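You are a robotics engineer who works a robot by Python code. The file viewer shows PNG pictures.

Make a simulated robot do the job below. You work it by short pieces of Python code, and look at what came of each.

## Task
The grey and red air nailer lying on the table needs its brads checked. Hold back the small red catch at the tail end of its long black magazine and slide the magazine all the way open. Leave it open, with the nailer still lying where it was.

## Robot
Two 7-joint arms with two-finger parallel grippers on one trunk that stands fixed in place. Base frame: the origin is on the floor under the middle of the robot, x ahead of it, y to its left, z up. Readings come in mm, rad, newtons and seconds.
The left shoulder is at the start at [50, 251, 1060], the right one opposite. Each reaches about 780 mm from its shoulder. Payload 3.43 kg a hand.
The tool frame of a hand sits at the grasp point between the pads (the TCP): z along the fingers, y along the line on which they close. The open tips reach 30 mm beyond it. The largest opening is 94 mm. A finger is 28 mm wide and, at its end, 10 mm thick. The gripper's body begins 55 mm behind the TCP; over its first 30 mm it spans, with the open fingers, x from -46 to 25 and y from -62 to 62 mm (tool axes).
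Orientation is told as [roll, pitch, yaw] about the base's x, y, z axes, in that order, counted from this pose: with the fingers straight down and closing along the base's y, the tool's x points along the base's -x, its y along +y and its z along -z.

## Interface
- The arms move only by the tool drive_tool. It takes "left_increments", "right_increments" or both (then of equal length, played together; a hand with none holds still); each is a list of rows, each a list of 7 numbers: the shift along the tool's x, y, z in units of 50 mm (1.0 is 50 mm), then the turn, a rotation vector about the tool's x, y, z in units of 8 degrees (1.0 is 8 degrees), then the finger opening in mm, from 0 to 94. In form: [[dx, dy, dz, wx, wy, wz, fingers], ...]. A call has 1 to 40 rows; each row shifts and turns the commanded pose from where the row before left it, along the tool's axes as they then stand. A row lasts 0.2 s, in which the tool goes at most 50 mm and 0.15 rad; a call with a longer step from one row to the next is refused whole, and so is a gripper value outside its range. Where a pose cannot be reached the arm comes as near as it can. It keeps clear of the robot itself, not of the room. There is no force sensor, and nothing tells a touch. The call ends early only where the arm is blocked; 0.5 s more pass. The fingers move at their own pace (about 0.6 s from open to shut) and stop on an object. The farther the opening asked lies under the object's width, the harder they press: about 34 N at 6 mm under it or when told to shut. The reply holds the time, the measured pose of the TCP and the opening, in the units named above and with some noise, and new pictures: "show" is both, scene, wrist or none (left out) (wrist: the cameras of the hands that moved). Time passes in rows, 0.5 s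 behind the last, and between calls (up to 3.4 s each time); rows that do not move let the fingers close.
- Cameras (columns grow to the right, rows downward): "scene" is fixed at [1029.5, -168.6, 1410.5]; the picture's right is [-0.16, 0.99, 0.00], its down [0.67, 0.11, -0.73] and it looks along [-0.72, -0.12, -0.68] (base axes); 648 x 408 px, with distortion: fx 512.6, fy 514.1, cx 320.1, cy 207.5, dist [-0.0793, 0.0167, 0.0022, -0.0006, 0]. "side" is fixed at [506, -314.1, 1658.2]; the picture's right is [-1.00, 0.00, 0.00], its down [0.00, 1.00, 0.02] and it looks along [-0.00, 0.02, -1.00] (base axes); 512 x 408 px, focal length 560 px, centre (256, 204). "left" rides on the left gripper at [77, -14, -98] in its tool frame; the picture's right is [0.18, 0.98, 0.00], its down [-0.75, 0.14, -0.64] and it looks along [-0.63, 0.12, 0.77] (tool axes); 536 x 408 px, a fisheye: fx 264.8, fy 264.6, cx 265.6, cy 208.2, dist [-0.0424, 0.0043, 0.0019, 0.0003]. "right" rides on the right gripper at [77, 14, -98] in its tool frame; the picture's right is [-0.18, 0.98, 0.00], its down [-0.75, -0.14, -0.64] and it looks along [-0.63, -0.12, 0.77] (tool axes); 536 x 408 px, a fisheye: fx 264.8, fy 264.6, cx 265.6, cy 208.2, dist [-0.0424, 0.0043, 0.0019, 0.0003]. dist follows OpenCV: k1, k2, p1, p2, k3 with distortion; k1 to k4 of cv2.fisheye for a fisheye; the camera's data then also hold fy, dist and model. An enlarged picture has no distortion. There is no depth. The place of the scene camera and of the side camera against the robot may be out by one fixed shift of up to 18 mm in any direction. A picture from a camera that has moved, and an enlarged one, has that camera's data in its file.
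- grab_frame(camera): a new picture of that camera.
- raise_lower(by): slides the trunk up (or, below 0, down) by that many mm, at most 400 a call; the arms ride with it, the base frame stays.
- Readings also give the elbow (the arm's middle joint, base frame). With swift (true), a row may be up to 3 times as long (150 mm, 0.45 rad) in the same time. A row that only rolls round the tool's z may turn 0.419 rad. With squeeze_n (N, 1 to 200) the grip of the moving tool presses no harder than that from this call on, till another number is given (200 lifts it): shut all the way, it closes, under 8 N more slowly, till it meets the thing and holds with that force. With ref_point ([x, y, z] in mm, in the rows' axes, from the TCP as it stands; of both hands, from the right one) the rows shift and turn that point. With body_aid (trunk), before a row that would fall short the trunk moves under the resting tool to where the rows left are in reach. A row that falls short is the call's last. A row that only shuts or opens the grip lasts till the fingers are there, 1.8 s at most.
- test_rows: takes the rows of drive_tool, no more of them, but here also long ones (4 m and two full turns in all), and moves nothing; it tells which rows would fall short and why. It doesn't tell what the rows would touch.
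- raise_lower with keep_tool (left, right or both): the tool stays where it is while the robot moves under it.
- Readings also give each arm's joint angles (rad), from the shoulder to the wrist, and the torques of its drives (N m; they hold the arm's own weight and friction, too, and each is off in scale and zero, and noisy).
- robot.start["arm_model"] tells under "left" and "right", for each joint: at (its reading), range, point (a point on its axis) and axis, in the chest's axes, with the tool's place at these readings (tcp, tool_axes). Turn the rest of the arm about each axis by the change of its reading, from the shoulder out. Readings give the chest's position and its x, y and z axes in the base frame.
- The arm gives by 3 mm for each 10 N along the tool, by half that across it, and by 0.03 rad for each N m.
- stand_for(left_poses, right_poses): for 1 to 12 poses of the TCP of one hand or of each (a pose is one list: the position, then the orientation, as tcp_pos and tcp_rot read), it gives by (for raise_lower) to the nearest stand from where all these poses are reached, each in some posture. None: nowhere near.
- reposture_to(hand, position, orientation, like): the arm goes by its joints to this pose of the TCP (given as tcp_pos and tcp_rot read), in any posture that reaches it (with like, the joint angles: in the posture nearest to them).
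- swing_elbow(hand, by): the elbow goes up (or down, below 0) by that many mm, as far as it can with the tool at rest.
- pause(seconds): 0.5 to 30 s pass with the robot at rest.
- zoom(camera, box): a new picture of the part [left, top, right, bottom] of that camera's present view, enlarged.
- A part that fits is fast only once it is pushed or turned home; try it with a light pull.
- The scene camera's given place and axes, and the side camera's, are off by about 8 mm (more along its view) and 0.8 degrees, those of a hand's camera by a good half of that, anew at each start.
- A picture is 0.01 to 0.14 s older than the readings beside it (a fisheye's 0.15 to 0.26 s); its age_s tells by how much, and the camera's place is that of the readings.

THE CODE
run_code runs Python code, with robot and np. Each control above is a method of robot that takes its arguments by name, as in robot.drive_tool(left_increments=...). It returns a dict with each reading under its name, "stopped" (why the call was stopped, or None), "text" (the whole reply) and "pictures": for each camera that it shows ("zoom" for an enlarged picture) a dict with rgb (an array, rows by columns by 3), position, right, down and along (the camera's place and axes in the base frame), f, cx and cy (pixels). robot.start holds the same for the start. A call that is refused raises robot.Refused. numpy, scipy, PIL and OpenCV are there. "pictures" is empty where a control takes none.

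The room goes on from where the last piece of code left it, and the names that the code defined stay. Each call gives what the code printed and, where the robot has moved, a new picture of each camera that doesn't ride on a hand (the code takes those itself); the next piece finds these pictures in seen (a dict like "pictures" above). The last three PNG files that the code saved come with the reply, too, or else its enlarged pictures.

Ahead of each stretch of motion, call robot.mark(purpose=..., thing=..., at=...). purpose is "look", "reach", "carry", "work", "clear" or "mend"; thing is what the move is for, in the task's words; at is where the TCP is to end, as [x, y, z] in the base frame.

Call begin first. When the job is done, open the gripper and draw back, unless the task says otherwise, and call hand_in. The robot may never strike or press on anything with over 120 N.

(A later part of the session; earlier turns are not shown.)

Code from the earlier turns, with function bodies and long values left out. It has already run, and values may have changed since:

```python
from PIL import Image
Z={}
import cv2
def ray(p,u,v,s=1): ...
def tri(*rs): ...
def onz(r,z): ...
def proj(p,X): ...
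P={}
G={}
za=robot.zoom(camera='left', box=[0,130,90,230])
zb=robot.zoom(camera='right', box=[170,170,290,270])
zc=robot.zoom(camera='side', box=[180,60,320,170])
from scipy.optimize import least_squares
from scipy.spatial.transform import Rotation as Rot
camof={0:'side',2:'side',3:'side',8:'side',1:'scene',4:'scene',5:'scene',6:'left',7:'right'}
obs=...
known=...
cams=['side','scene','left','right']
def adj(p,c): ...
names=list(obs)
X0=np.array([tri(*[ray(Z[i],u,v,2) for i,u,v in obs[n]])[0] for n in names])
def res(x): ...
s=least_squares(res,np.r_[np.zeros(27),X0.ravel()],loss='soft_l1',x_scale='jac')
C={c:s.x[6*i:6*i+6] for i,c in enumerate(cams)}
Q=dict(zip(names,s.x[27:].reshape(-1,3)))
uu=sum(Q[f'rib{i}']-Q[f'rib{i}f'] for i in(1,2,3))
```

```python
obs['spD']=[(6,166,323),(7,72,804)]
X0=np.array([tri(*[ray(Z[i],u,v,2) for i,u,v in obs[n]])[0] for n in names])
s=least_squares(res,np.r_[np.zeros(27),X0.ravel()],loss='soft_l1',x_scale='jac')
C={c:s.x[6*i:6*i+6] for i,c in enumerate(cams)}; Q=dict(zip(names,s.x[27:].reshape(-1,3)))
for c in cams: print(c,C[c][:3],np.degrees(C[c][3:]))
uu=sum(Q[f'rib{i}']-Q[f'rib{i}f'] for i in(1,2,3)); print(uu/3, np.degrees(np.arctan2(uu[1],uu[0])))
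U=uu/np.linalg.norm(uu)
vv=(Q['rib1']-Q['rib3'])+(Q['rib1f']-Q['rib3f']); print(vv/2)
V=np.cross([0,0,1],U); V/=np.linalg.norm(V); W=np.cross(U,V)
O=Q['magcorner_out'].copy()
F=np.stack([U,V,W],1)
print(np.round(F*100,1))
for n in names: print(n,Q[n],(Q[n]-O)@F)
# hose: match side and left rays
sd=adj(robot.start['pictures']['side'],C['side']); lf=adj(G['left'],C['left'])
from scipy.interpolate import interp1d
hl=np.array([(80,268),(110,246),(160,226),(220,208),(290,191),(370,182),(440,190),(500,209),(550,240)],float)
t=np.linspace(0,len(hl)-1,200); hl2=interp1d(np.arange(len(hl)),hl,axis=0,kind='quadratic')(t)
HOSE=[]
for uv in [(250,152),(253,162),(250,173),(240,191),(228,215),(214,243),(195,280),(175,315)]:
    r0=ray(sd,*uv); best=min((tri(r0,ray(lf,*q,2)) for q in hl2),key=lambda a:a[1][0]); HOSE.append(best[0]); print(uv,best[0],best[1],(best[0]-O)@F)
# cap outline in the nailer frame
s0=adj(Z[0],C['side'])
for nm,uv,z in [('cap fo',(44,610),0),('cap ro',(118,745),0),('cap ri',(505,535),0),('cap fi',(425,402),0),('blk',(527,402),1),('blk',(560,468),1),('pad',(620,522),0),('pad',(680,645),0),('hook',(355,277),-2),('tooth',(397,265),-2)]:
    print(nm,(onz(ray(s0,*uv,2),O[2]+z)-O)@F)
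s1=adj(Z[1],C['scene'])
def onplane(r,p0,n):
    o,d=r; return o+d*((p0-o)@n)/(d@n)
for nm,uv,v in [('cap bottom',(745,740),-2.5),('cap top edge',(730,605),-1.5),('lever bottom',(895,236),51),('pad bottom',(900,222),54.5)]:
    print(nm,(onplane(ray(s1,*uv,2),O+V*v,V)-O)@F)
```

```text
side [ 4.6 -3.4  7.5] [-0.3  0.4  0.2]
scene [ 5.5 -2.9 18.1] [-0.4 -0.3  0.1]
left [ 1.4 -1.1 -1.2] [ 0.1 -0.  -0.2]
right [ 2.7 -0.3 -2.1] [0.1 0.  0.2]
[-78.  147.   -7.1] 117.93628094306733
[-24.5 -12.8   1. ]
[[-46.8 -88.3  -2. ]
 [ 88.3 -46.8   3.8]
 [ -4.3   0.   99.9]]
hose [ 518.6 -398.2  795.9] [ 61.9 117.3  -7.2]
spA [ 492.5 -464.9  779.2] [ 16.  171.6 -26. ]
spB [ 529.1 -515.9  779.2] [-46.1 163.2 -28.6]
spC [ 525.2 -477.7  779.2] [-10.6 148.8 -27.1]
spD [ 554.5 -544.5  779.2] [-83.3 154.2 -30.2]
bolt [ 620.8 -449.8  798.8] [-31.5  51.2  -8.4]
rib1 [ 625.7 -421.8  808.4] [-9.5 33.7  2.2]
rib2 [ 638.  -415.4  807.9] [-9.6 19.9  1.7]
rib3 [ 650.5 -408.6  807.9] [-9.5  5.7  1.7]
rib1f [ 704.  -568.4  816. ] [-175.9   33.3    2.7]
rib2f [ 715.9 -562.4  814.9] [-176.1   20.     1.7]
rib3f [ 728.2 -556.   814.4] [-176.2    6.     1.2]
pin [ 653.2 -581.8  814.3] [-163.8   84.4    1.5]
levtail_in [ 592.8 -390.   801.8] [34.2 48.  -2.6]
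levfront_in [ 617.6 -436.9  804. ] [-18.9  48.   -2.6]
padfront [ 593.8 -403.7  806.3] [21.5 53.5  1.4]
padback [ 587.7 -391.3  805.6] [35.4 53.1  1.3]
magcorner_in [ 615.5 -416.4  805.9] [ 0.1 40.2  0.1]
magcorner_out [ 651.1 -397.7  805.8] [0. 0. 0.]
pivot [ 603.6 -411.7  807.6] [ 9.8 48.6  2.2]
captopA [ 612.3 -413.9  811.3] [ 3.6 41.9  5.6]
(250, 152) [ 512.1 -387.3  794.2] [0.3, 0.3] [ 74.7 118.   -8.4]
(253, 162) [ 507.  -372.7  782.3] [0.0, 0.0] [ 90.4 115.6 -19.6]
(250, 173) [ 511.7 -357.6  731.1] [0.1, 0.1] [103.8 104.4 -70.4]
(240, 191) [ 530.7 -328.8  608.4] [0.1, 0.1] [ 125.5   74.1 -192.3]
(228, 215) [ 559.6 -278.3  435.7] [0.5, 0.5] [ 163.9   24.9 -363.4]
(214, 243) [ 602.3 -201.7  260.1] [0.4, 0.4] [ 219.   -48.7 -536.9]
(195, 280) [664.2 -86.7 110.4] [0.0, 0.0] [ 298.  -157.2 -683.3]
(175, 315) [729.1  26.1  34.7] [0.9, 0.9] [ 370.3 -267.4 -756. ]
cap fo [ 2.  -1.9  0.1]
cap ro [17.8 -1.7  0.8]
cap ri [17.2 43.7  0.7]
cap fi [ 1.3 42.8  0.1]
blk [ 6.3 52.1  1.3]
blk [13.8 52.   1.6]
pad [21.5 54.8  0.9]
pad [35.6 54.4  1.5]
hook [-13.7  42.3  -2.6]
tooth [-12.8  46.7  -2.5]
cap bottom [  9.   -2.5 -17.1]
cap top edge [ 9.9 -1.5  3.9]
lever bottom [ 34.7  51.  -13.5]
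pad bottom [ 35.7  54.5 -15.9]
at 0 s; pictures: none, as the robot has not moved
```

```python
from scipy.spatial.transform import Slerp
R0=np.diag([-1.,1,-1])
def rot2R(r): return Rot.from_euler('xyz',r).as_matrix()@R0
def R2rot(R): return Rot.from_matrix(R@R0.T).as_euler('xyz')
cmd={'p':np.array(robot.start['right_tcp_pos'],float),'R':rot2R([0,0,0])}
def mkrows(poses,start=None):
    p,R=(cmd['p'],cmd['R']) if start is None else start
    rows=[]
    for q,S,g in poses:
        rows.append([*(R.T@(q-p)/50),*(Rot.from_matrix(R.T@S).as_rotvec()/np.radians(8)),float(g)]); p,R=q,S
    return [[float(a) for a in r] for r in rows]
def seg(p0,Ra,g0,p1,Rb,g1,n,ease=True):
    sl=Slerp([0,1],Rot.from_matrix([Ra,Rb])); out=[]
    for i in range(1,n+1):
        t=i/n; s=(1-np.cos(np.pi*t))/2 if ease else t
        out.append((p0+(p1-p0)*s,sl(s).as_matrix(),g0+(g1-g0)*s))
    return out
def drive(poses,**k):
    r=robot.drive_tool(right_increments=mkrows(poses),**k)
    cmd['p'],cmd['R']=poses[-1][0].copy(),poses[-1][1].copy()
    print(r['text']); print('cmd',cmd['p'],np.round(R2rot(cmd['R'])*1000))
    return r
def grasp_pose(O,F,phi=10,al=22,uc=22.5,vc=25,wtip=-14):
    U,V,W=F.T; ph,a=np.radians(phi),np.radians(al)
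    d=np.sin(ph)*U+np.cos(ph)*V; up=np.cos(ph)*U-np.sin(ph)*V
    z=-np.cos(a)*W-np.sin(a)*up; x=np.cos(a)*up-np.sin(a)*W; y=np.cross(z,x)
    c=O+U*uc+V*vc+W*(-7)
    tip=c+z*((-7-wtip)/np.cos(a))
    return tip-30*z, np.stack([x,y,z],1)
pg,Rg=grasp_pose(O,F); print(pg,np.degrees(R2rot(Rg)))
ppre=pg-Rg[:,2]*55
A=seg(cmd['p'],cmd['R'],94,ppre,Rg,82,15)
B=seg(ppre,Rg,82,pg,Rg,82,4)
Cc=seg(pg,Rg,82,pg+U*160,Rg,82,8)
rows=mkrows(A+B+Cc); print(np.abs(np.array(rows)).max(0))
t=robot.test_rows(right_increments=rows); print(t['text'])
```

```text
[ 615.6 -381.   818.3] [  0.5 -24.4 -72.2]
[ 0.6  0.4  0.4  0.2  0.3  0.9 93.9]
right hand would fall short: row 12, 13, 14, 15, 17, 18, 19, 26 (row 12: joint 1, 2 at its end (1 is at the shoulder); short by 10.0 mm and 0.035 rad; another posture of the arm reaches the last pose; with body_aid the robot looks for a place from which the rows are in reach)
at 0 s; pictures: scene, side
```

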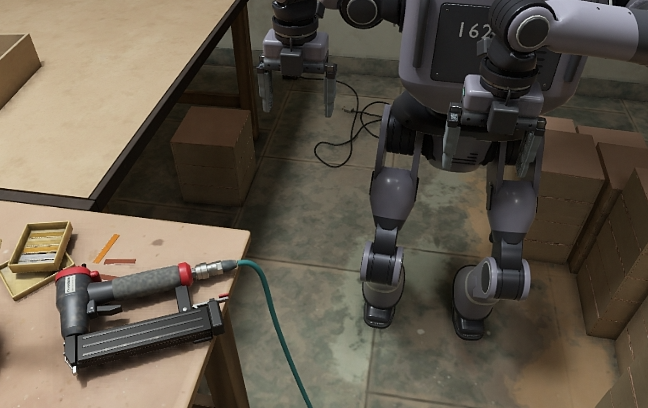

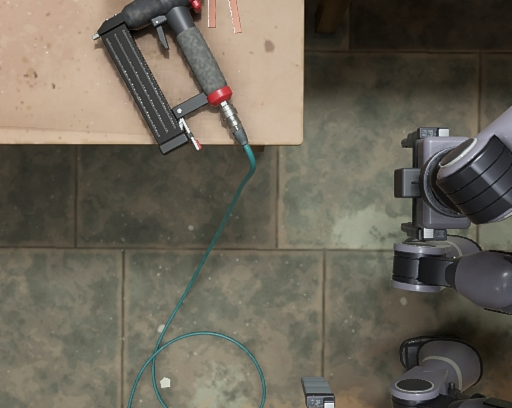

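```python
M=robot.start['arm_model']['right']
at=np.array(M['at']); rng=np.array(M['range']); pt=np.array(M['point'],float); ax=np.array(M['axis'],float); ax/=np.linalg.norm(ax,axis=1)[:,None]
chest=np.array([0,0,1059.2])
def fk(q,allp=False):
    R=np.eye(3); t=np.zeros(3); ps=[]
    for i in range(7):
        ps.append(R@pt[i]+t+chest)
        Ri=Rot.from_rotvec(ax[i]*(q[i]-at[i])).as_matrix(); ti=pt[i]-Ri@pt[i]
        t=R@ti+t; R=R@Ri
    p=R@np.array(M['tcp'])+t+chest; Rt=R@np.array(M['tool_axes']).T
    return (p,Rt,ps) if allp else (p,Rt)
def ik(p,R,q0,w=0.02,qref=None):
    qref=q0 if qref is None else qref
    def f(q):
        a,B=fk(q); return np.r_[(a-p),300*Rot.from_matrix(B@R.T).as_rotvec(),w*50*(q-qref)]
    s=least_squares(f,np.clip(q0,rng[:,0]+.051,rng[:,1]-.051),bounds=(rng[:,0]+.05,rng[:,1]-.05)); return s.x,np.linalg.norm(s.fun[:6])
np.set_printoptions(precision=2,suppress=True)
rs=np.random.default_rng(0); sols=[]
for k in range(40):
    q,e=ik(ppre,Rg,rs.uniform(rng[:,0],rng[:,1]),qref=at)
    if e<1 and not any(np.abs(q-s_).max()<0.1 for s_ in sols): sols.append(q); print(q,round(e,2),fk(q,True)[2][3],np.linalg.norm(q-at))
for q in sols:
    print('path',q)
    for t in np.linspace(0,1,6):
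        p,R,ps=fk(at+(q-at)*t,True); print('  ',p,R[:,2],ps[3])
print(robot.stand_for(right_poses=[[*map(float,p),*map(float,R2rot(Rg))] for p in(ppre,pg,pg+U*150)])['text'])
```

```text
[ 1.23 -0.32  0.88  0.99 -1.25 -1.53  0.75] 0.03 [ 325.4  -172.42  975.94] 5.300300528957281
[ 1.79 -0.35  2.14  0.99 -2.37 -0.99  0.89] 0.07 [ 330.49 -164.36 1111.82] 5.702352831827175
[ 1.21  0.44 -0.83  0.99 -2.62  1.82 -1.65] 0.02 [ 313.05 -364.27  975.73] 3.217026260540872
[ 1.28 -0.35  1.    0.99  1.79  1.47 -2.4 ] 0.01 [ 326.29 -164.38  987.71] 4.19667736539901
[ 1.8  -0.35  2.15  0.99  0.77  0.99 -2.25] 0.02 [ 330.45 -164.35 1112.03] 4.188582882484208
path [ 1.23 -0.32  0.88  0.99 -1.25 -1.53  0.75]
   [ 307.8 -332.9  987.8] [-0.  0. -1.] [  85.2 -516.4 1190.9]
   [ 431.53 -346.69 1174.84] [ 0.77  0.58 -0.28] [  67.02 -548.84 1064.66]
   [ 403.59 -552.98 1322.5 ] [0.68 0.09 0.73] [ 117.95 -519.06  947.18]
   [ 382.46 -754.78 1189.96] [ 0.22 -0.78  0.58] [ 211.95 -433.14  887.15]
   [ 505.68 -686.43  945.78] [ 0.16 -0.93 -0.34] [ 297.75 -308.94  903.5 ]
   [ 608.27 -359.51  868.36] [ 0.13 -0.39 -0.91] [ 325.4  -172.42  975.94]
path [ 1.79 -0.35  2.14  0.99 -2.37 -0.99  0.89]
   [ 307.8 -332.9  987.8] [-0.  0. -1.] [  85.2 -516.4 1190.9]
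   [ 381.93 -381.38 1286.31] [ 0.91  0.41 -0.07] [  62.91 -548.97 1067.89]
   [ 160.63 -649.5  1407.9 ] [ 0.33 -0.15  0.93] [ 133.78 -520.55  962.54]
   [ 101.58 -858.65 1101.1 ] [-0.35 -0.87  0.36] [ 252.56 -434.44  939.51]
   [ 383.52 -729.07  825.54] [-0.13 -0.8  -0.59] [ 338.55 -306.64 1008.01]
   [ 608.32 -359.55  868.36] [ 0.13 -0.39 -0.91] [ 330.49 -164.36 1111.82]
path [ 1.21  0.44 -0.83  0.99 -2.62  1.82 -1.65]
   [ 307.8 -332.9  987.8] [-0.  0. -1.] [  85.2 -516.4 1190.9]
   [ 369.1  -436.29  983.95] [ 0.22  0.05 -0.97] [  63.68 -545.82 1103.05]
   [ 415.14 -501.66  927.03] [ 0.28  0.06 -0.96] [  90.92 -543.24 1015.09]
   [ 474.06 -496.75  857.02] [ 0.22  0.03 -0.98] [ 158.07 -508.94  955.22]
   [ 543.92 -437.38  827.31] [ 0.13 -0.1  -0.99] [ 241.83 -446.89  941.58]
   [ 608.27 -359.51  868.37] [ 0.13 -0.39 -0.91] [ 313.05 -364.27  975.73]
path [ 1.28 -0.35  1.    0.99  1.79  1.47 -2.4 ]
   [ 307.8 -332.9  987.8] [-0.  0. -1.] [  85.2 -516.4 1190.9]
   [ 295.61 -295.45 1136.65] [ 0.08  0.85 -0.52] [  66.98 -548.86 1063.27]
   [ 205.34 -412.58 1266.92] [-0.3   0.86  0.4 ] [ 120.73 -517.71  945.69]
   [ 165.55 -618.24 1180.31] [-0.85 -0.01  0.53] [ 217.93 -429.37  888.94]
   [ 347.51 -653.95  952.92] [-0.64 -0.71 -0.28] [ 303.7  -302.54  911.02]
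   [ 608.29 -359.51  868.37] [ 0.13 -0.39 -0.91] [ 326.29 -164.38  987.71]
path [ 1.8  -0.35  2.15  0.99  0.77  0.99 -2.25]
   [ 307.8 -332.9  987.8] [-0.  0. -1.] [  85.2 -516.4 1190.9]
   [ 295.88 -311.36 1217.81] [ 0.46  0.78 -0.43] [  62.9  -548.97 1067.89]
   [ 100.5  -461.17 1334.06] [0.02 0.84 0.54] [ 133.81 -520.56  962.57]
   [   8.4  -669.44 1134.41] [-0.84  0.13  0.53] [ 252.61 -434.44  939.6 ]
   [ 264.66 -677.49  864.67] [-0.76 -0.53 -0.38] [ 338.58 -306.64 1008.18]
   [ 608.3  -359.51  868.37] [ 0.13 -0.39 -0.91] [ 330.45 -164.35 1112.03]
by: 0.0
at 0 s; pictures: scene, side
```

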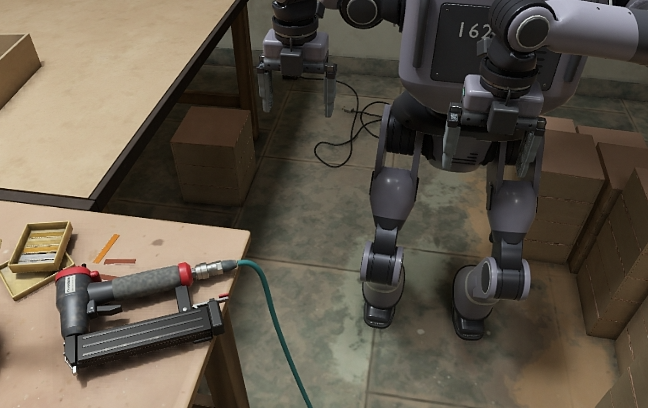

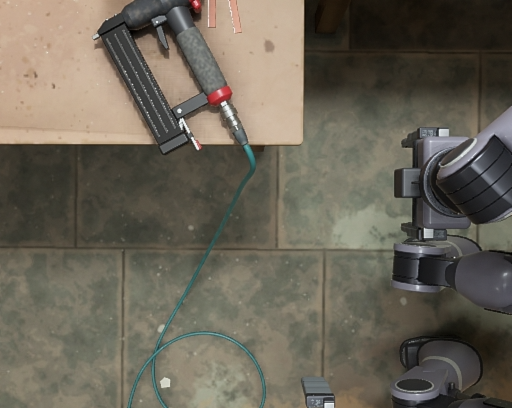

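```python
def ike(p,R,q0,ez):
    def f(q):
        a,B,ps=fk(q,True); return np.r_[(a-p),300*Rot.from_matrix(B@R.T).as_rotvec(),0.2*(ps[3][2]-ez)]
    s=least_squares(f,np.clip(q0,rng[:,0]+.021,rng[:,1]-.021),bounds=(rng[:,0]+.02,rng[:,1]-.02)); return s.x,np.linalg.norm(s.fun[:6])
q0=np.array([1.21,0.44,-0.83,0.99,-2.62,1.82,-1.65])
for back in (80,100):
  pw=pg-Rg[:,2]*back; print('back',back,pw)
  for ez in (1010,1050,1090,1130):
    q,e=ike(pw,Rg,q0,ez); path=np.array([fk(at+(q-at)*t)[0] for t in np.linspace(0,1,21)])
    d=pw-path[0]; dev=np.linalg.norm(np.cross(path-path[0],d/np.linalg.norm(d)),axis=1).max()
    print(ez,q,round(e,2),fk(q,True)[2][3],'minz',path[path[:,2].argmin()],'dev',round(dev))
for nm,p in(('grasp',pg),('pull',pg+U*140)):
  for ez in (970,1010,1050,1090):
    q,e=ike(p,Rg,q0,ez); print(nm,ez,q,round(e,2),fk(q,True)[2][3])
# would plain rows by another way do?
for via in [(330,-400,900),(380,-450,930),(400,-330,880),(330,-333,880)]:
    via=np.array(via,float); sl=Slerp([0,1],Rot.from_matrix([cmd['R'],Rg])); n=18; A=[]
    for i in range(1,n+1):
        s_=(1-np.cos(np.pi*i/n))/2
        A.append(((1-s_)**2*cmd['p']+2*s_*(1-s_)*via+s_**2*ppre,sl(s_).as_matrix(),82))
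    print(via,robot.test_rows(right_increments=mkrows(A+B+Cc))['text'])
```

```text
back 80 [ 604.95 -349.73  891.14]
1010 [ 1.35  0.5  -1.08  1.02 -2.38  1.81 -1.55] 0.0 [ 315.27 -378.32 1010.  ] minz [ 520.94 -425.96  835.68] dev 152
1050 [ 1.53  0.55 -1.46  1.02 -2.07  1.68 -1.44] 0.0 [ 314.4  -388.86 1050.  ] minz [ 515.5  -391.54  822.59] dev 133
1090 [ 1.71  0.54 -1.83  1.02 -1.79  1.53 -1.39] 0.0 [ 314.15 -386.18 1090.  ] minz [ 509.01 -351.23  806.45] dev 120
1130 [ 1.88  0.46 -2.22  1.02 -1.49  1.36 -1.38] 0.0 [ 314.55 -369.29 1130.  ] minz [ 497.05 -301.48  785.02] dev 144
back 100 [ 602.28 -341.91  909.35]
1010 [ 1.35  0.48 -1.01  1.04 -2.43  1.88 -1.56] 0.0 [ 317.88 -372.72 1010.  ] minz [ 521.6  -426.2   849.61] dev 158
1050 [ 1.52  0.54 -1.38  1.04 -2.12  1.75 -1.45] 0.0 [ 315.69 -386.36 1050.  ] minz [ 516.41 -393.13  838.17] dev 138
1090 [ 1.7   0.54 -1.74  1.04 -1.84  1.61 -1.39] 0.0 [ 313.92 -386.63 1090.  ] minz [ 493.67 -366.17  823.84] dev 123
1130 [ 1.87  0.48 -2.12  1.04 -1.56  1.44 -1.37] 0.0 [ 312.57 -373.64 1130.  ] minz [ 485.17 -316.07  805.34] dev 133
grasp 970 [ 1.2   0.46 -0.94  0.88 -2.55  1.65 -1.65] 0.0 [ 309.11 -368.9   970.  ]
grasp 1010 [ 1.37  0.53 -1.39  0.88 -2.18  1.53 -1.52] 0.0 [ 312.6  -383.72 1010.  ]
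grasp 1050 [ 1.56  0.52 -1.84  0.88 -1.84  1.38 -1.45] 0.0 [ 317.79 -382.15 1050.  ]
grasp 1090 [ 1.73  0.43 -2.31  0.88 -1.46  1.2  -1.44] 0.0 [ 324.8  -362.94 1090.  ]
pull 970 [ 1.21  0.48 -1.24  1.33 -2.31  1.82 -1.17] 0.0 [ 307.38 -372.63  970.  ]
pull 1010 [ 1.38  0.51 -1.52  1.33 -2.1   1.7  -1.07] 0.0 [ 314.61 -379.68 1010.  ]
pull 1050 [ 1.55  0.5  -1.79  1.33 -1.9   1.56 -1.01] 0.0 [ 320.4  -376.68 1050.  ]
pull 1090 [ 1.72  0.44 -2.07  1.33 -1.7   1.4  -0.97] 0.0 [ 324.69 -363.2  1090.  ]
[ 330. -400.  900.] right hand would fall short: row 15, 16, 17, 18, 19, 20, 21, 28, 29 (row 15: joint 1, 2 at its end (1 is at the shoulder); short by 3.0 mm and 0.0 rad; another posture of the arm reaches the last pose; with body_aid the robot looks for a place from which the rows are in reach)
[ 380. -450.  930.] right hand would fall short: row 15, 16, 17, 18, 19, 20, 21, 22, 29 (row 15: joint 1, 2 at its end (1 is at the shoulder); short by 5.0 mm and 0.017 rad; another posture of the arm reaches the last pose; with body_aid the robot looks for a place from which the rows are in reach)
[ 400. -330.  880.] right hand would fall short: row 15, 16, 17, 18, 19, 20, 21, 28, 29 (row 15: joint 1, 2 at its end (1 is at the shoulder); short by 16.0 mm and 0.052 rad; another posture of the arm reaches the last pose; with body_aid the robot looks for a place from which the rows are in reach)
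[ 330. -333.  880.] right hand would fall short: row 15, 16, 17, 18, 19, 20, 21, 27, 28, 29 (row 15: joint 1, 2 at its end (1 is at the shoulder); short by 7.0 mm and 0.017 rad; another posture of the arm reaches the last pose; with body_aid the robot looks for a place from which the rows are in reach)
at 0 s; pictures: scene, side
```

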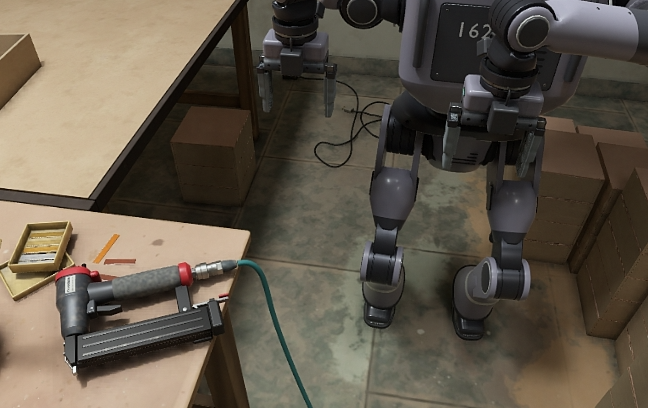

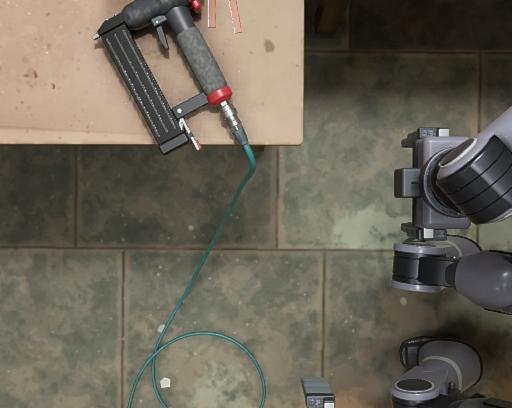

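```python
def handpts(p,R):
    L=np.array([[sx*14,sy*57,30] for sx in(-1,1) for sy in(-1,1)]+[[100,14,-75],[-46,62,-55],[-46,-62,-55]])
    return p+L@R.T
for pw in ([590,-345,925],[580,-345,935],[560,-345,935],[540,-345,940],[590,-340,945]):
  pw=np.array(pw,float)
  for ez in (1020,1050):
    q,e=ike(pw,Rg,q0,ez); fr=[fk(at+(q-at)*t) for t in np.linspace(0,1,21)]; path=np.array([f[0] for f in fr]); hp=np.vstack([handpts(*f) for f in fr])
    d=pw-path[0]; dev=np.linalg.norm(np.cross(path-path[0],d/np.linalg.norm(d)),axis=1).max()
    print(pw,ez,q,round(e,2),'minz',path[path[:,2].argmin()],'low pt',hp[hp[:,2].argmin()],'dev',round(dev),'miny',round(hp[:,1].min()))
```

```text
[ 590. -345.  925.] 1020 [ 1.39  0.53 -1.06  1.13 -2.35  1.91 -1.52] 0.0 minz [ 510.53 -421.75  863.55] low pt [ 439.26 -447.9   827.74] dev 149 miny -557
[ 590. -345.  925.] 1050 [ 1.52  0.58 -1.32  1.13 -2.14  1.82 -1.44] 0.0 minz [ 490.11 -412.42  856.24] low pt [ 447.85 -447.44  819.73] dev 136 miny -543
[ 580. -345.  935.] 1020 [ 1.38  0.56 -1.03  1.19 -2.35  1.96 -1.51] 0.0 minz [ 502.6  -421.78  874.07] low pt [ 431.8  -448.64  837.96] dev 146 miny -554
[ 580. -345.  935.] 1050 [ 1.51  0.61 -1.29  1.19 -2.14  1.86 -1.43] 0.0 minz [ 482.94 -413.78  867.37] low pt [ 441.15 -449.84  831.34] dev 133 miny -540
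[ 560. -345.  935.] 1020 [ 1.38  0.63 -1.07  1.32 -2.28  1.98 -1.44] 0.0 minz [ 484.33 -415.71  880.25] low pt [ 413.99 -442.61  845.28] dev 135 miny -543
[ 560. -345.  935.] 1050 [ 1.51  0.67 -1.3   1.32 -2.1   1.89 -1.36] 0.0 minz [ 466.34 -409.1   875.04] low pt [ 424.67 -446.32  840.07] dev 124 miny -532
[ 540. -345.  940.] 1020 [ 1.42  0.7  -1.15  1.43 -2.18  1.99 -1.36] 0.58 minz [ 451.56 -417.79  887.64] low pt [ 397.18 -432.67  853.49] dev 124 miny -531
[ 540. -345.  940.] 1050 [ 1.51  0.73 -1.29  1.43 -2.08  1.92 -1.32] 0.0 minz [ 450.95 -406.39  884.93] low pt [ 409.56 -444.84  850.97] dev 117 miny -525
[ 590. -340.  945.] 1020 [ 1.38  0.49 -0.96  1.12 -2.43  1.98 -1.57] 0.0 minz [ 496.76 -441.35  876.82] low pt [ 443.75 -453.69  839.63] dev 157 miny -562
[ 590. -340.  945.] 1050 [ 1.51  0.55 -1.23  1.12 -2.2   1.88 -1.47] 0.0 minz [ 493.54 -417.35  869.33] low pt [ 451.98 -453.07  832.69] dev 142 miny -547
at 0 s; pictures: none, as the robot has not moved
```

```python
pw=np.array([586.,-345,933]); q,e=ike(pw,Rg,q0,1050); print(q,e)
robot.mark(purpose='reach',thing='red catch at the tail of the nailer magazine',at=[float(a) for a in pw])
r=robot.reposture_to(hand='right',position=[float(a) for a in pw],orientation=[float(a) for a in R2rot(Rg)],like=[float(a) for a in q])
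print(r['text'])
cmd['p'],cmd['R']=pw.copy(),Rg.copy()
def save2(p,name,s=2):
    im=Image.fromarray(p['rgb']); im.resize((im.width*s,im.height*s),Image.LANCZOS).save(name)
def zoomat(cam,X,half,c=None):
    p=robot.grab_frame(camera=cam)['pictures'][cam]
    u,v=proj(adj(p,C[cam]),X)[0]; h,w=p['rgb'].shape[:2]
    return robot.zoom(camera=cam,box=[int(max(0,u-half)),int(max(0,v-half)),int(min(w,u+half)),int(min(h,v+half))])['pictures']['zoom']
tail=O+U*15+V*25
G['r1']=robot.grab_frame(camera='right')['pictures']['right']; save2(G['r1'],'z0.png')
Z[9]=zoomat('right',tail,55); save2(Z[9],'z1.png')
Z[10]=zoomat('scene',tail+[0,10,55],75); save2(Z[10],'z2.png')
```

```text
[ 1.51  0.59 -1.29  1.15 -2.15  1.85 -1.44] 8.559177166029133e-13
t: 3.8
left_tcp_pos: [434.7, -37.4, 1003.7]
left_tcp_rot: [0.0, 0.0, 0.001]
left_opening: 94.1
left_joint angles: [1.861, -0.007, -1.497, 1.246, -1.316, 1.728, -1.859]
left_joint torques: [11.7, 0.7, 5.78, -1.75, -0.11, -0.03, 0.16]
left_elbow: [336.2, 227.2, 1142.2]
right_tcp_pos: [585.3, -345.5, 933.1]
right_tcp_rot: [0.009, -0.427, -1.263]
right_opening: 93.9
right_joint angles: [1.522, 0.586, -1.3, 1.152, -2.143, 1.848, -1.44]
right_joint torques: [10.38, 0.33, 5.6, 0.81, -0.3, 0.08, -0.05]
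right_elbow: [306.4, -399.1, 1049.9]
trunk travel left (down, up): [-275.0, 157.0]
chest position: [0.6, -0.8, 1056.6]
chest axes: [[1.0, 0.0001, 0.0], [-0.0001, 1.0, 0.0001], [0.0, -0.0001, 1.0]]
at 4 s; pictures: scene, side, z0.png, z1.png, z2.png
```

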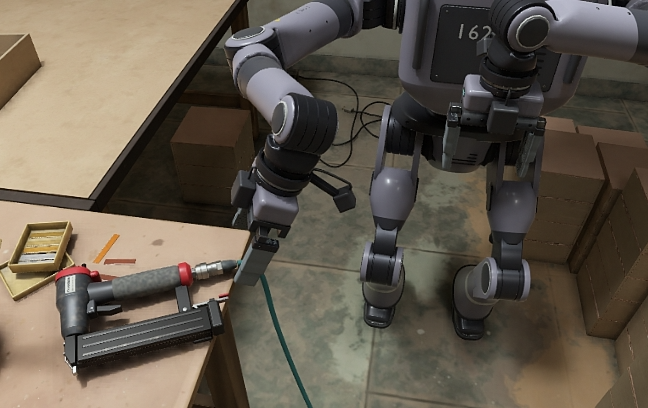

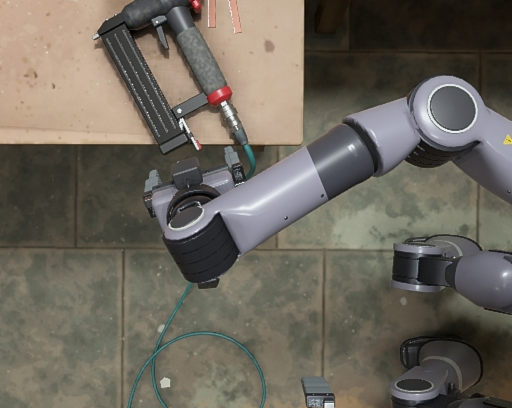

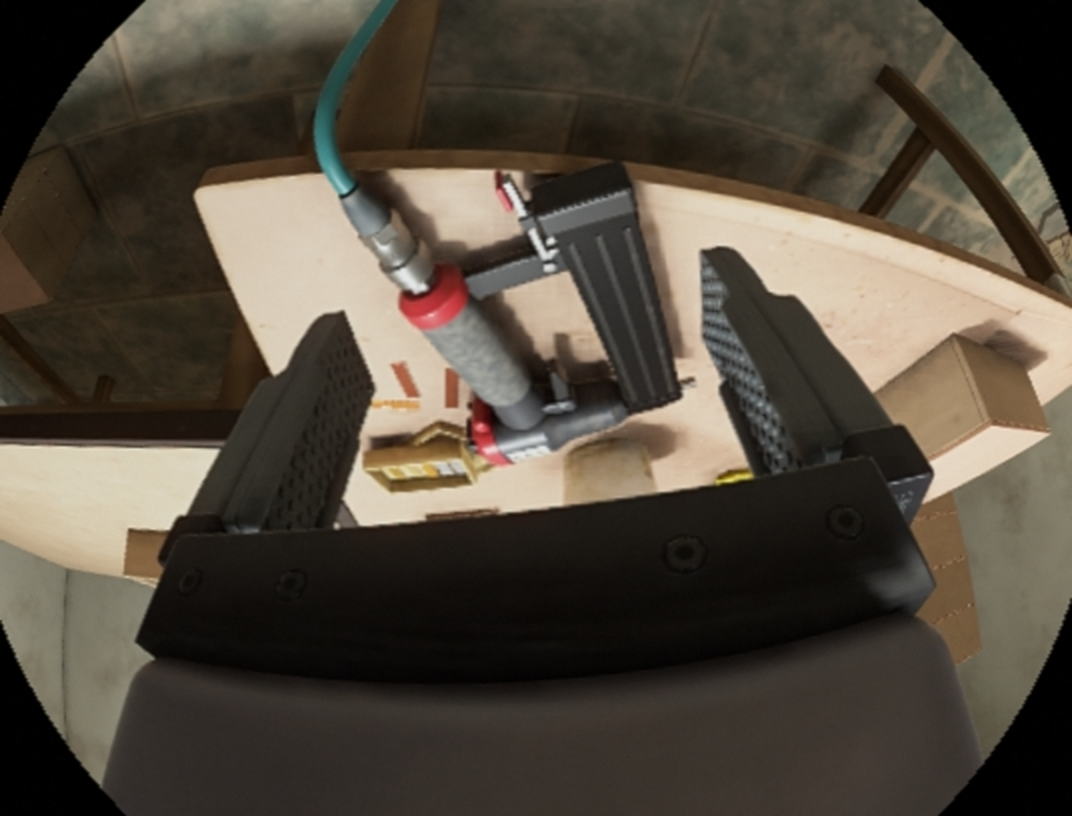

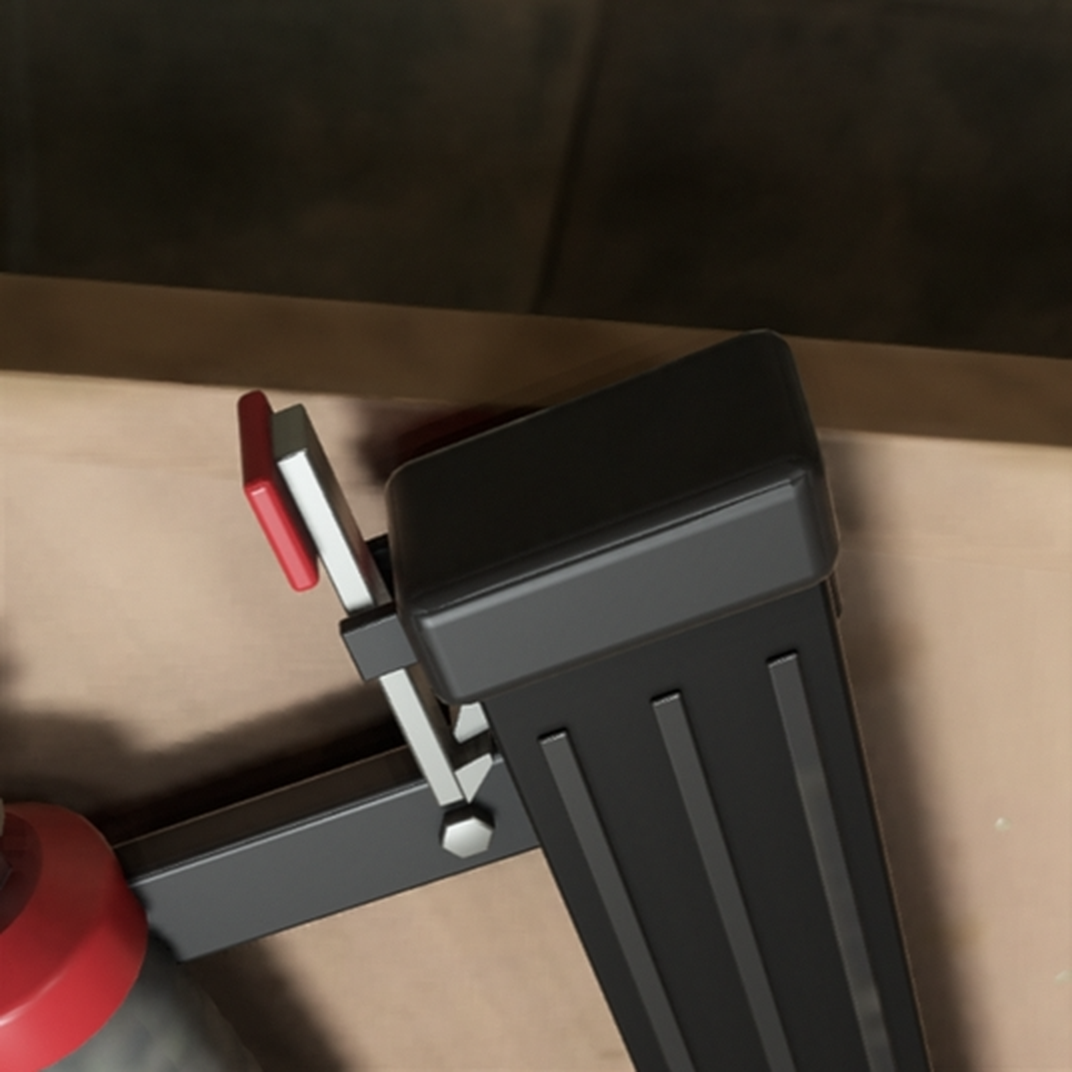

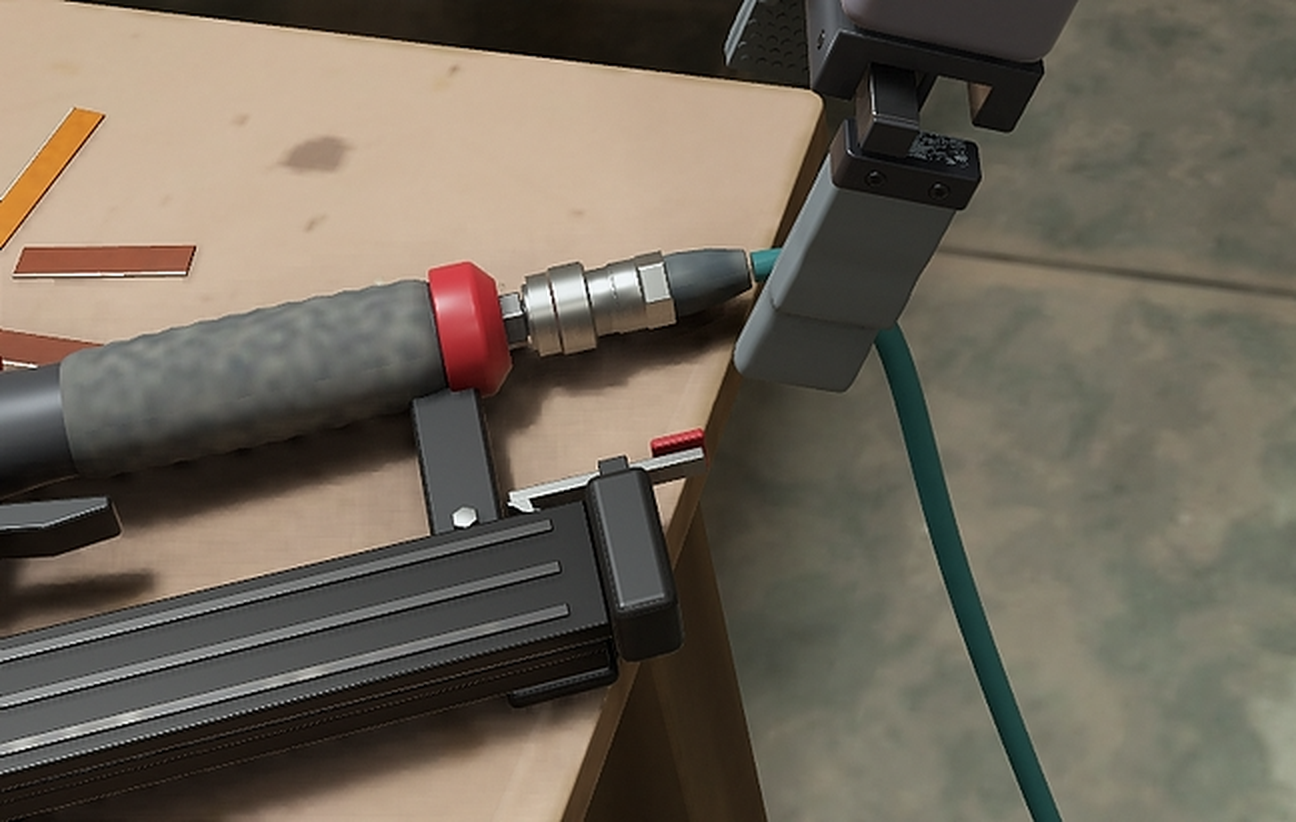

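```python
pose1=(np.array(r['right_tcp_pos']),rot2R(r['right_tcp_rot']))
Z[11]=robot.zoom(camera='side',box=[130,100,260,205])['pictures']['zoom']
Z[12]=robot.zoom(camera='right',box=[150,80,380,220])['pictures']['zoom']
def overlay(p,c,pts,name,s=2):
    im=np.array(Image.fromarray(p['rgb']).resize((p['rgb'].shape[1]*s,p['rgb'].shape[0]*s),Image.LANCZOS))
    for uv in proj(adj(p,c),np.array(pts)):
        cv2.drawMarker(im,(int(round((uv[0]+.5)*s-.5)),int(round((uv[1]+.5)*s-.5))),(0,255,0),cv2.MARKER_CROSS,10,1)
    Image.fromarray(im).save(name)
tips=[pose1[0]+pose1[1]@np.array([sx*14,sy*47,30]) for sx in(-1,1) for sy in(-1,1)]
allp=tips+[Q[n] for n in names]
overlay(Z[11],C['side'],allp,'z0.png'); overlay(Z[12],np.zeros(6),allp,'z1.png'); overlay(Z[10],C['scene'],allp,'z2.png')
print(proj(Z[9],np.array([Q[n] for n in('bolt','rib1','rib2','rib3','levtail_in','padback','padfront')]))*2)
```

```text
[[447.55 873.06]
 [531.23 780.8 ]
 [638.   743.9 ]
 [751.83 706.86]
 [290.28 514.48]
 [244.92 545.76]
 [289.79 642.23]]
at 4 s; pictures: z0.png, z1.png, z2.png
```

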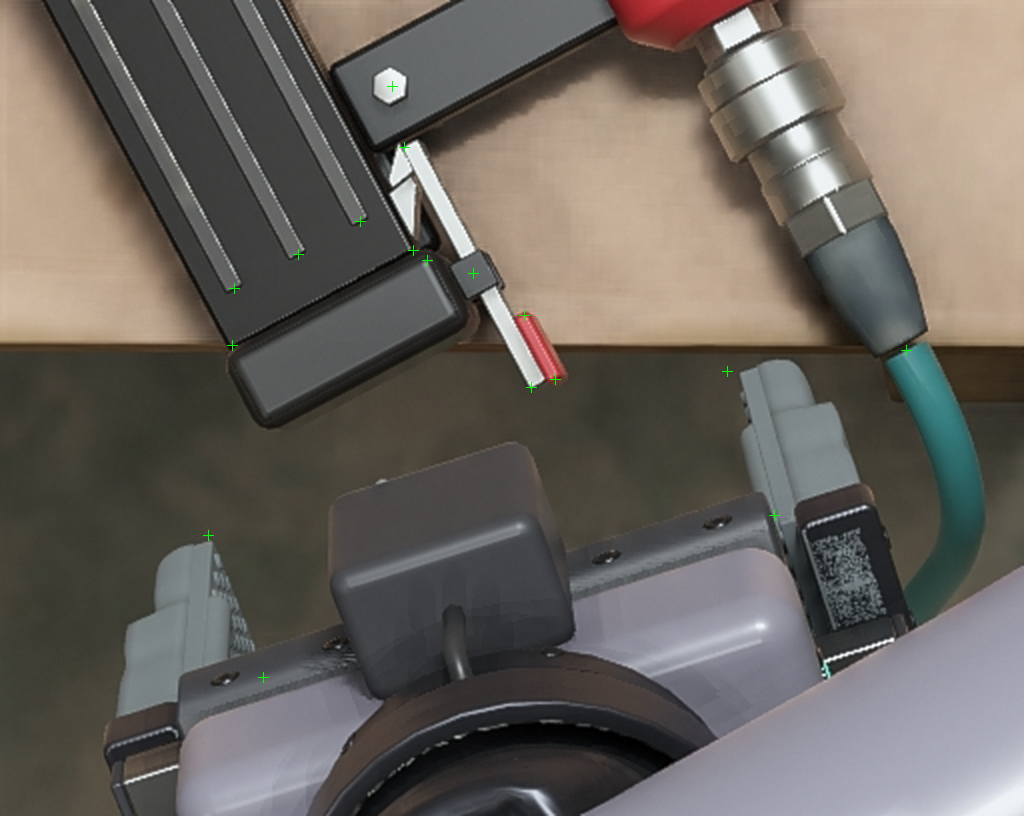

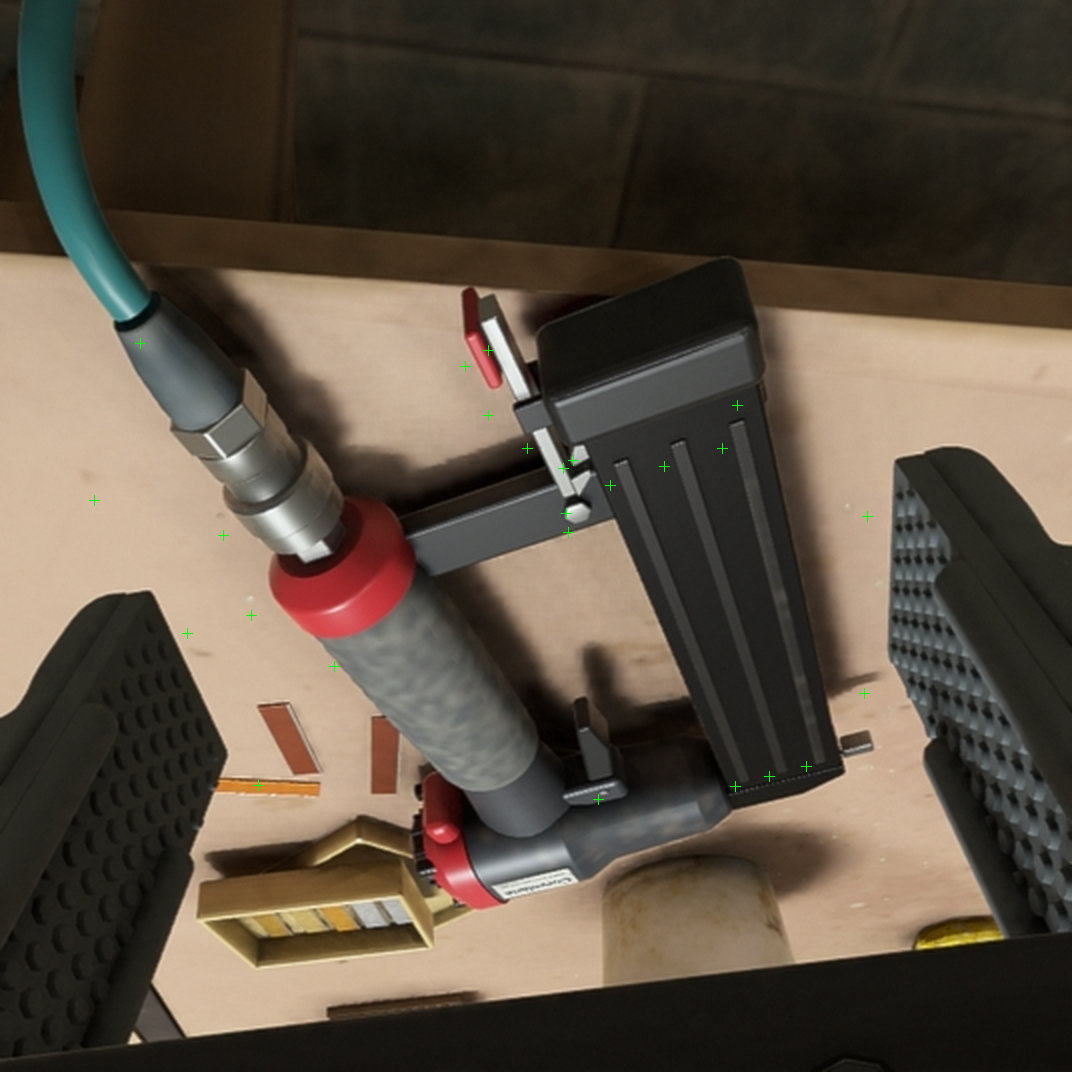

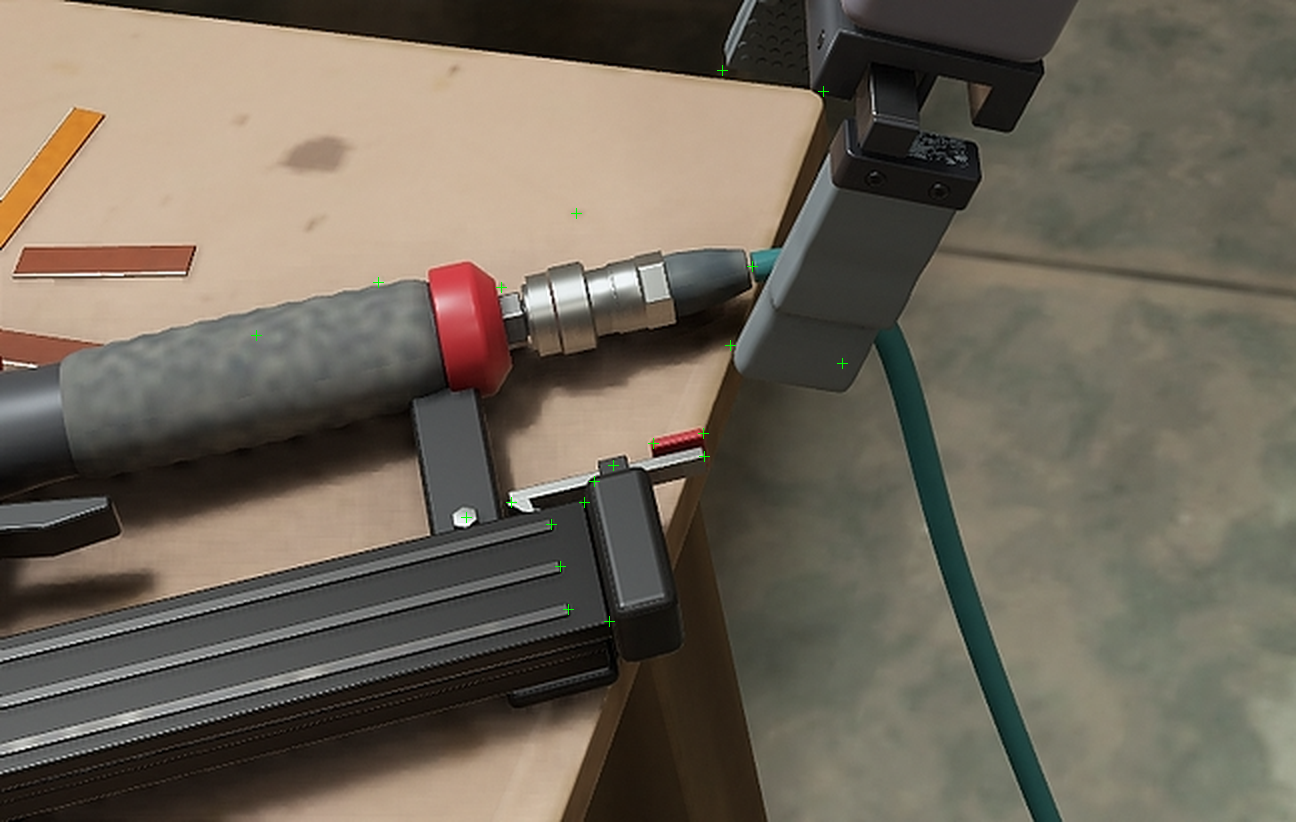

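```python
camof.update({9:'right',10:'scene',11:'side',12:'right'})
def adj(p,c):
    q=dict(p); B=np.stack([p['right'],p['down'],p['along']],1); B2=B@Rot.from_rotvec(c[3:6]).as_matrix()
    q['position']=np.array(p['position'])+B@c[:3]
    q['right'],q['down'],q['along']=B2.T
    return q
for n,o in {'bolt':(9,467,832),'rib1':(9,553,739),'rib2':(9,666,699),'rib3':(9,782,660),'levtail_in':(9,305,451),'padback':(9,259,487),'levfront_in':(9,463,799),
  'hose':(12,133,309),'spA':(12,88,467),'spB':(12,250,599),'spC':(12,222,506),'spD':(12,336,653),'pin':(12,603,793),'rib1f':(12,744,784),'rib2f':(12,781,773),'rib3f':(12,820,762)}.items(): obs[n].append(o)
obs['spA'].append((10,577,213)); obs['spD']=obs['spD'][:2]
pose0=(np.array([307.5,-333.05,987.75]),rot2R([0.001,0.0005,0]))
# (picture, pixel, pose, sx, sy)
tipobs=[(4,(424,692),pose0,-1,-1),(4,(834,728),pose0,-1,1),(3,(422,203),pose0,-1,-1),(3,(421,617),pose0,-1,1),
 (11,(740,373),pose1,-1,-1),(11,(213,543),pose1,-1,1),(10,(726,66),pose1,-1,-1),
 (12,(150,591),pose1,1,-1),(12,(228,755),pose1,-1,-1),(12,(895,459),pose1,1,1),(12,(889,660),pose1,-1,1)]
def res(x):
    C={c:x[6*i:6*i+6] for i,c in enumerate(cams)}; sh=x[24:27]; tp=x[27:30]; X=x[30:].reshape(-1,3); r=[]
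    A={i:adj(Z[i],C[camof[i]]) for i in camof}
    for n,Xp in zip(names,X):
        for i,u,v in obs[n]:
            o,d=ray(A[i],u,v,2); r+=list(np.cross(Xp-o,d)/0.5)
    for i,(u,v),ps,sx,sy in tipobs:
        Xp=ps[0]+ps[1]@(np.array([sx,sy,1])*(np.array([13,47.3,30])+tp))
        o,d=ray(A[i],u,v,2); r+=list(np.cross(Xp-o,d)/0.8)
    r+=list(tp/[1,.5,.7])
    for c,i in(('side',0),('scene',1)): r+=list((A[i]['position']-Z[i]['position']-sh)/6)+list(C[c][3:]/0.009)
    for c in('left','right'): r+=list(C[c][:3]/3)+list(C[c][3:]/0.005)
    r+=list(sh/8)
    zt=[X[names.index(k)][2] for k in('spA','spB','spC','spD')]; r+=list((np.array(zt)-np.mean(zt))/0.3)
    return np.array(r)
s=least_squares(res,np.r_[np.zeros(30),np.array([Q[n] for n in names]).ravel()],loss='soft_l1',x_scale='jac')
Qold=Q; C={c:s.x[6*i:6*i+6] for i,c in enumerate(cams)}; Q=dict(zip(names,s.x[30:].reshape(-1,3))); print('tip',s.x[27:30])
for c in cams: print(c,C[c][:3],np.degrees(C[c][3:]))
uu=sum(Q[f'rib{i}']-Q[f'rib{i}f'] for i in(1,2,3)); print(uu/3, np.degrees(np.arctan2(uu[1],uu[0])))
U=uu/np.linalg.norm(uu); V=np.cross([0,0,1],U); V/=np.linalg.norm(V); W=np.cross(U,V); O=Q['magcorner_out'].copy(); F=np.stack([U,V,W],1)
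for n in names: print(n,Q[n],Q[n]-Qold[n],(Q[n]-O)@F,tri(*[ray(adj(Z[i],C[camof[i]]),u,v,2) for i,u,v in obs[n]])[1])
for i,(u,v),ps,sx,sy in tipobs:
    Xp=ps[0]+ps[1]@(np.array([sx,sy,1])*(np.array([13,47.3,30])+s.x[27:30])); o,d=ray(adj(Z[i],C[camof[i]]),u,v,2); print(i,round(np.linalg.norm(np.cross(Xp-o,d)),2),end='; ')
pg,Rg2=grasp_pose(O,F); print('\n',pg,np.degrees(R2rot(Rg2)))
```

```text
tip [ 0.8   0.51 -0.1 ]
side [-0.55 -4.5  -8.18] [ 0.19 -0.05 -0.2 ]
scene [ -4.73 -14.27 -17.99] [-0.52 -0.33  0.12]
left [-2.62  0.05  2.03] [-0.38 -0.02  0.16]
right [ 1.23  4.38 10.05] [ 0.24 -0.12 -0.44]
[-78.16 147.1   -7.24] 117.98318865171878
hose [ 520.72 -398.64  796.47] [ 2.07 -0.4   0.54] [ 61.84 117.44  -8.08] [0.2, 0.2, 0.2, 0.2, 0.6]
spA [ 494.91 -464.83  779.6 ] [2.4  0.11 0.43] [ 16.28 171.29 -26.95] [0.3, 0.6, 0.3, 1.5, 0.5]
spB [ 531.48 -515.75  779.7 ] [2.4  0.15 0.48] [-45.79 162.88 -29.55] [0.1, 0.1, 0.2, 0.1]
spC [ 527.59 -477.63  779.57] [2.42 0.11 0.36] [-10.33 148.43 -28.14] [0.5, 0.8, 0.5, 1.4]
spD [ 556.85 -543.99  779.66] [2.33 0.54 0.5 ] [-82.6  153.73 -31.19] [0.0, 0.0]
bolt [ 622.99 -449.94  799.56] [ 2.21 -0.13  0.78] [-31.49  51.19  -9.05] [0.2, 0.4, 0.1, 0.4]
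rib1 [ 627.79 -422.01  809.52] [ 2.05 -0.21  1.15] [-9.53 33.85  1.88] [0.1, 0.1, 0.2, 0.2]
rib2 [ 640.05 -415.53  809.06] [ 2.09 -0.17  1.16] [-9.54 19.99  1.42] [0.2, 0.1, 0.1, 0.0]
rib3 [ 652.51 -408.83  809.  ] [ 1.98 -0.2   1.14] [-9.47  5.83  1.36] [0.1, 0.1, 0.3, 0.3]
rib1f [ 706.1  -568.78  817.33] [ 2.09 -0.36  1.32] [-176.06   33.56    2.45] [0.6, 0.4, 0.7, 0.6]
rib2f [ 718.12 -562.69  816.31] [ 2.27 -0.25  1.37] [-176.28   20.09    1.42] [0.2, 0.3, 0.2, 0.3]
rib3f [ 730.6  -556.2   815.69] [ 2.35 -0.22  1.25] [-176.38    6.02    0.79] [0.2, 0.2, 0.4, 0.4]
pin [ 655.31 -582.16  814.82] [ 2.13 -0.39  0.56] [-163.95   84.69    0.47] [0.4, 0.4, 0.2, 0.3]
levtail_in [ 594.82 -390.18  802.98] [ 2.06 -0.17  1.19] [34.29 48.03 -2.77] [0.2, 0.1, 0.1]
levfront_in [ 619.79 -437.08  805.31] [ 2.14 -0.18  1.29] [-18.89  47.98  -2.74] [0.2, 0.2, 0.1]
padfront [ 595.88 -403.84  807.42] [ 2.12 -0.15  1.16] [21.55 53.5   1.13] [0.0, 0.0]
padback [ 589.81 -391.44  807.13] [ 2.15 -0.18  1.53] [35.35 53.04  1.43] [0.2, 0.2, 0.2]
magcorner_in [ 617.67 -416.59  807.11] [ 2.13 -0.15  1.21] [ 0.1  40.25 -0.12] [0.1, 0.1]
magcorner_out [ 653.25 -397.79  807.23] [ 2.13 -0.13  1.45] [0. 0. 0.] [0.1, 0.1]
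pivot [ 605.68 -411.91  808.77] [ 2.11 -0.16  1.17] [ 9.79 48.64  1.97] [0.1, 0.1]
captopA [ 614.39 -414.08  812.45] [ 2.09 -0.17  1.2 ] [ 3.63 41.96  5.38] [0.2, 0.2]
4 0.17; 4 0.15; 3 0.69; 3 0.12; 11 0.13; 11 0.59; 10 0.26; 12 0.08; 12 0.15; 12 0.51; 12 0.39; 
 [ 617.75 -381.15  819.7 ] [  0.47 -24.45 -72.2 ]
at 4 s; pictures: none, as the robot has not moved
```

```python
Rg=Rg2
via=pg-Rg[:,2]*65; sl=Slerp([0,1],Rot.from_matrix([cmd['R'],Rg])); n=9; A=[]
for i in range(1,n+1):
    s_=(1-np.cos(np.pi*i/n))/2
    A.append(((1-s_)**2*cmd['p']+2*s_*(1-s_)*via+s_**2*pg,sl(s_).as_matrix(),94-14*min(1,i/3)))
t=robot.test_rows(right_increments=mkrows(A+seg(pg,Rg,80,pg+U*170,Rg,80,10))); print(t['text'])
if 'short' not in t['text'] or 'no row' in t['text'].lower():
    robot.mark(purpose='reach',thing='red catch and magazine end cap',at=[float(a) for a in pg])
    r=drive(A)
    save2(zoomat('right',tail,110),'z0.png'); save2(zoomat('scene',tail,45),'z1.png'); save2(zoomat('side',tail,50),'z2.png')
```

```text
every row is in reach
t: 5.9
left_tcp_pos: [434.8, -37.3, 1003.6]
left_tcp_rot: [0.0, 0.0, 0.001]
left_opening: 94.1
left_joint angles: [1.861, -0.007, -1.497, 1.246, -1.316, 1.728, -1.859]
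left_joint torques: [11.88, 0.5, 5.52, -2.15, -0.11, 0.08, 0.14]
left_elbow: [336.2, 227.2, 1142.2]
right_tcp_pos: [619.2, -381.2, 818.9]
right_tcp_rot: [0.009, -0.427, -1.263]
right_opening: 79.8
right_joint angles: [1.367, 0.513, -1.365, 0.855, -2.201, 1.538, -1.536]
right_joint torques: [10.98, 1.0, 4.19, 1.31, -0.37, 0.04, -0.03]
right_elbow: [313.5, -378.8, 1004.0]
right joints allow a turn about the tool's z of: [4.712, -1.396]
trunk travel left (down, up): [-275.0, 157.0]
chest position: [0.6, -0.7, 1056.6]
chest axes: [[1.0, 0.0, -0.0001], [0.0, 1.0, 0.0], [0.0001, 0.0, 1.0]]
cmd [ 617.75 -381.15  819.7 ] [    8.  -427. -1260.]
at 6 s; pictures: scene, side, z0.png, z1.png, z2.png
```

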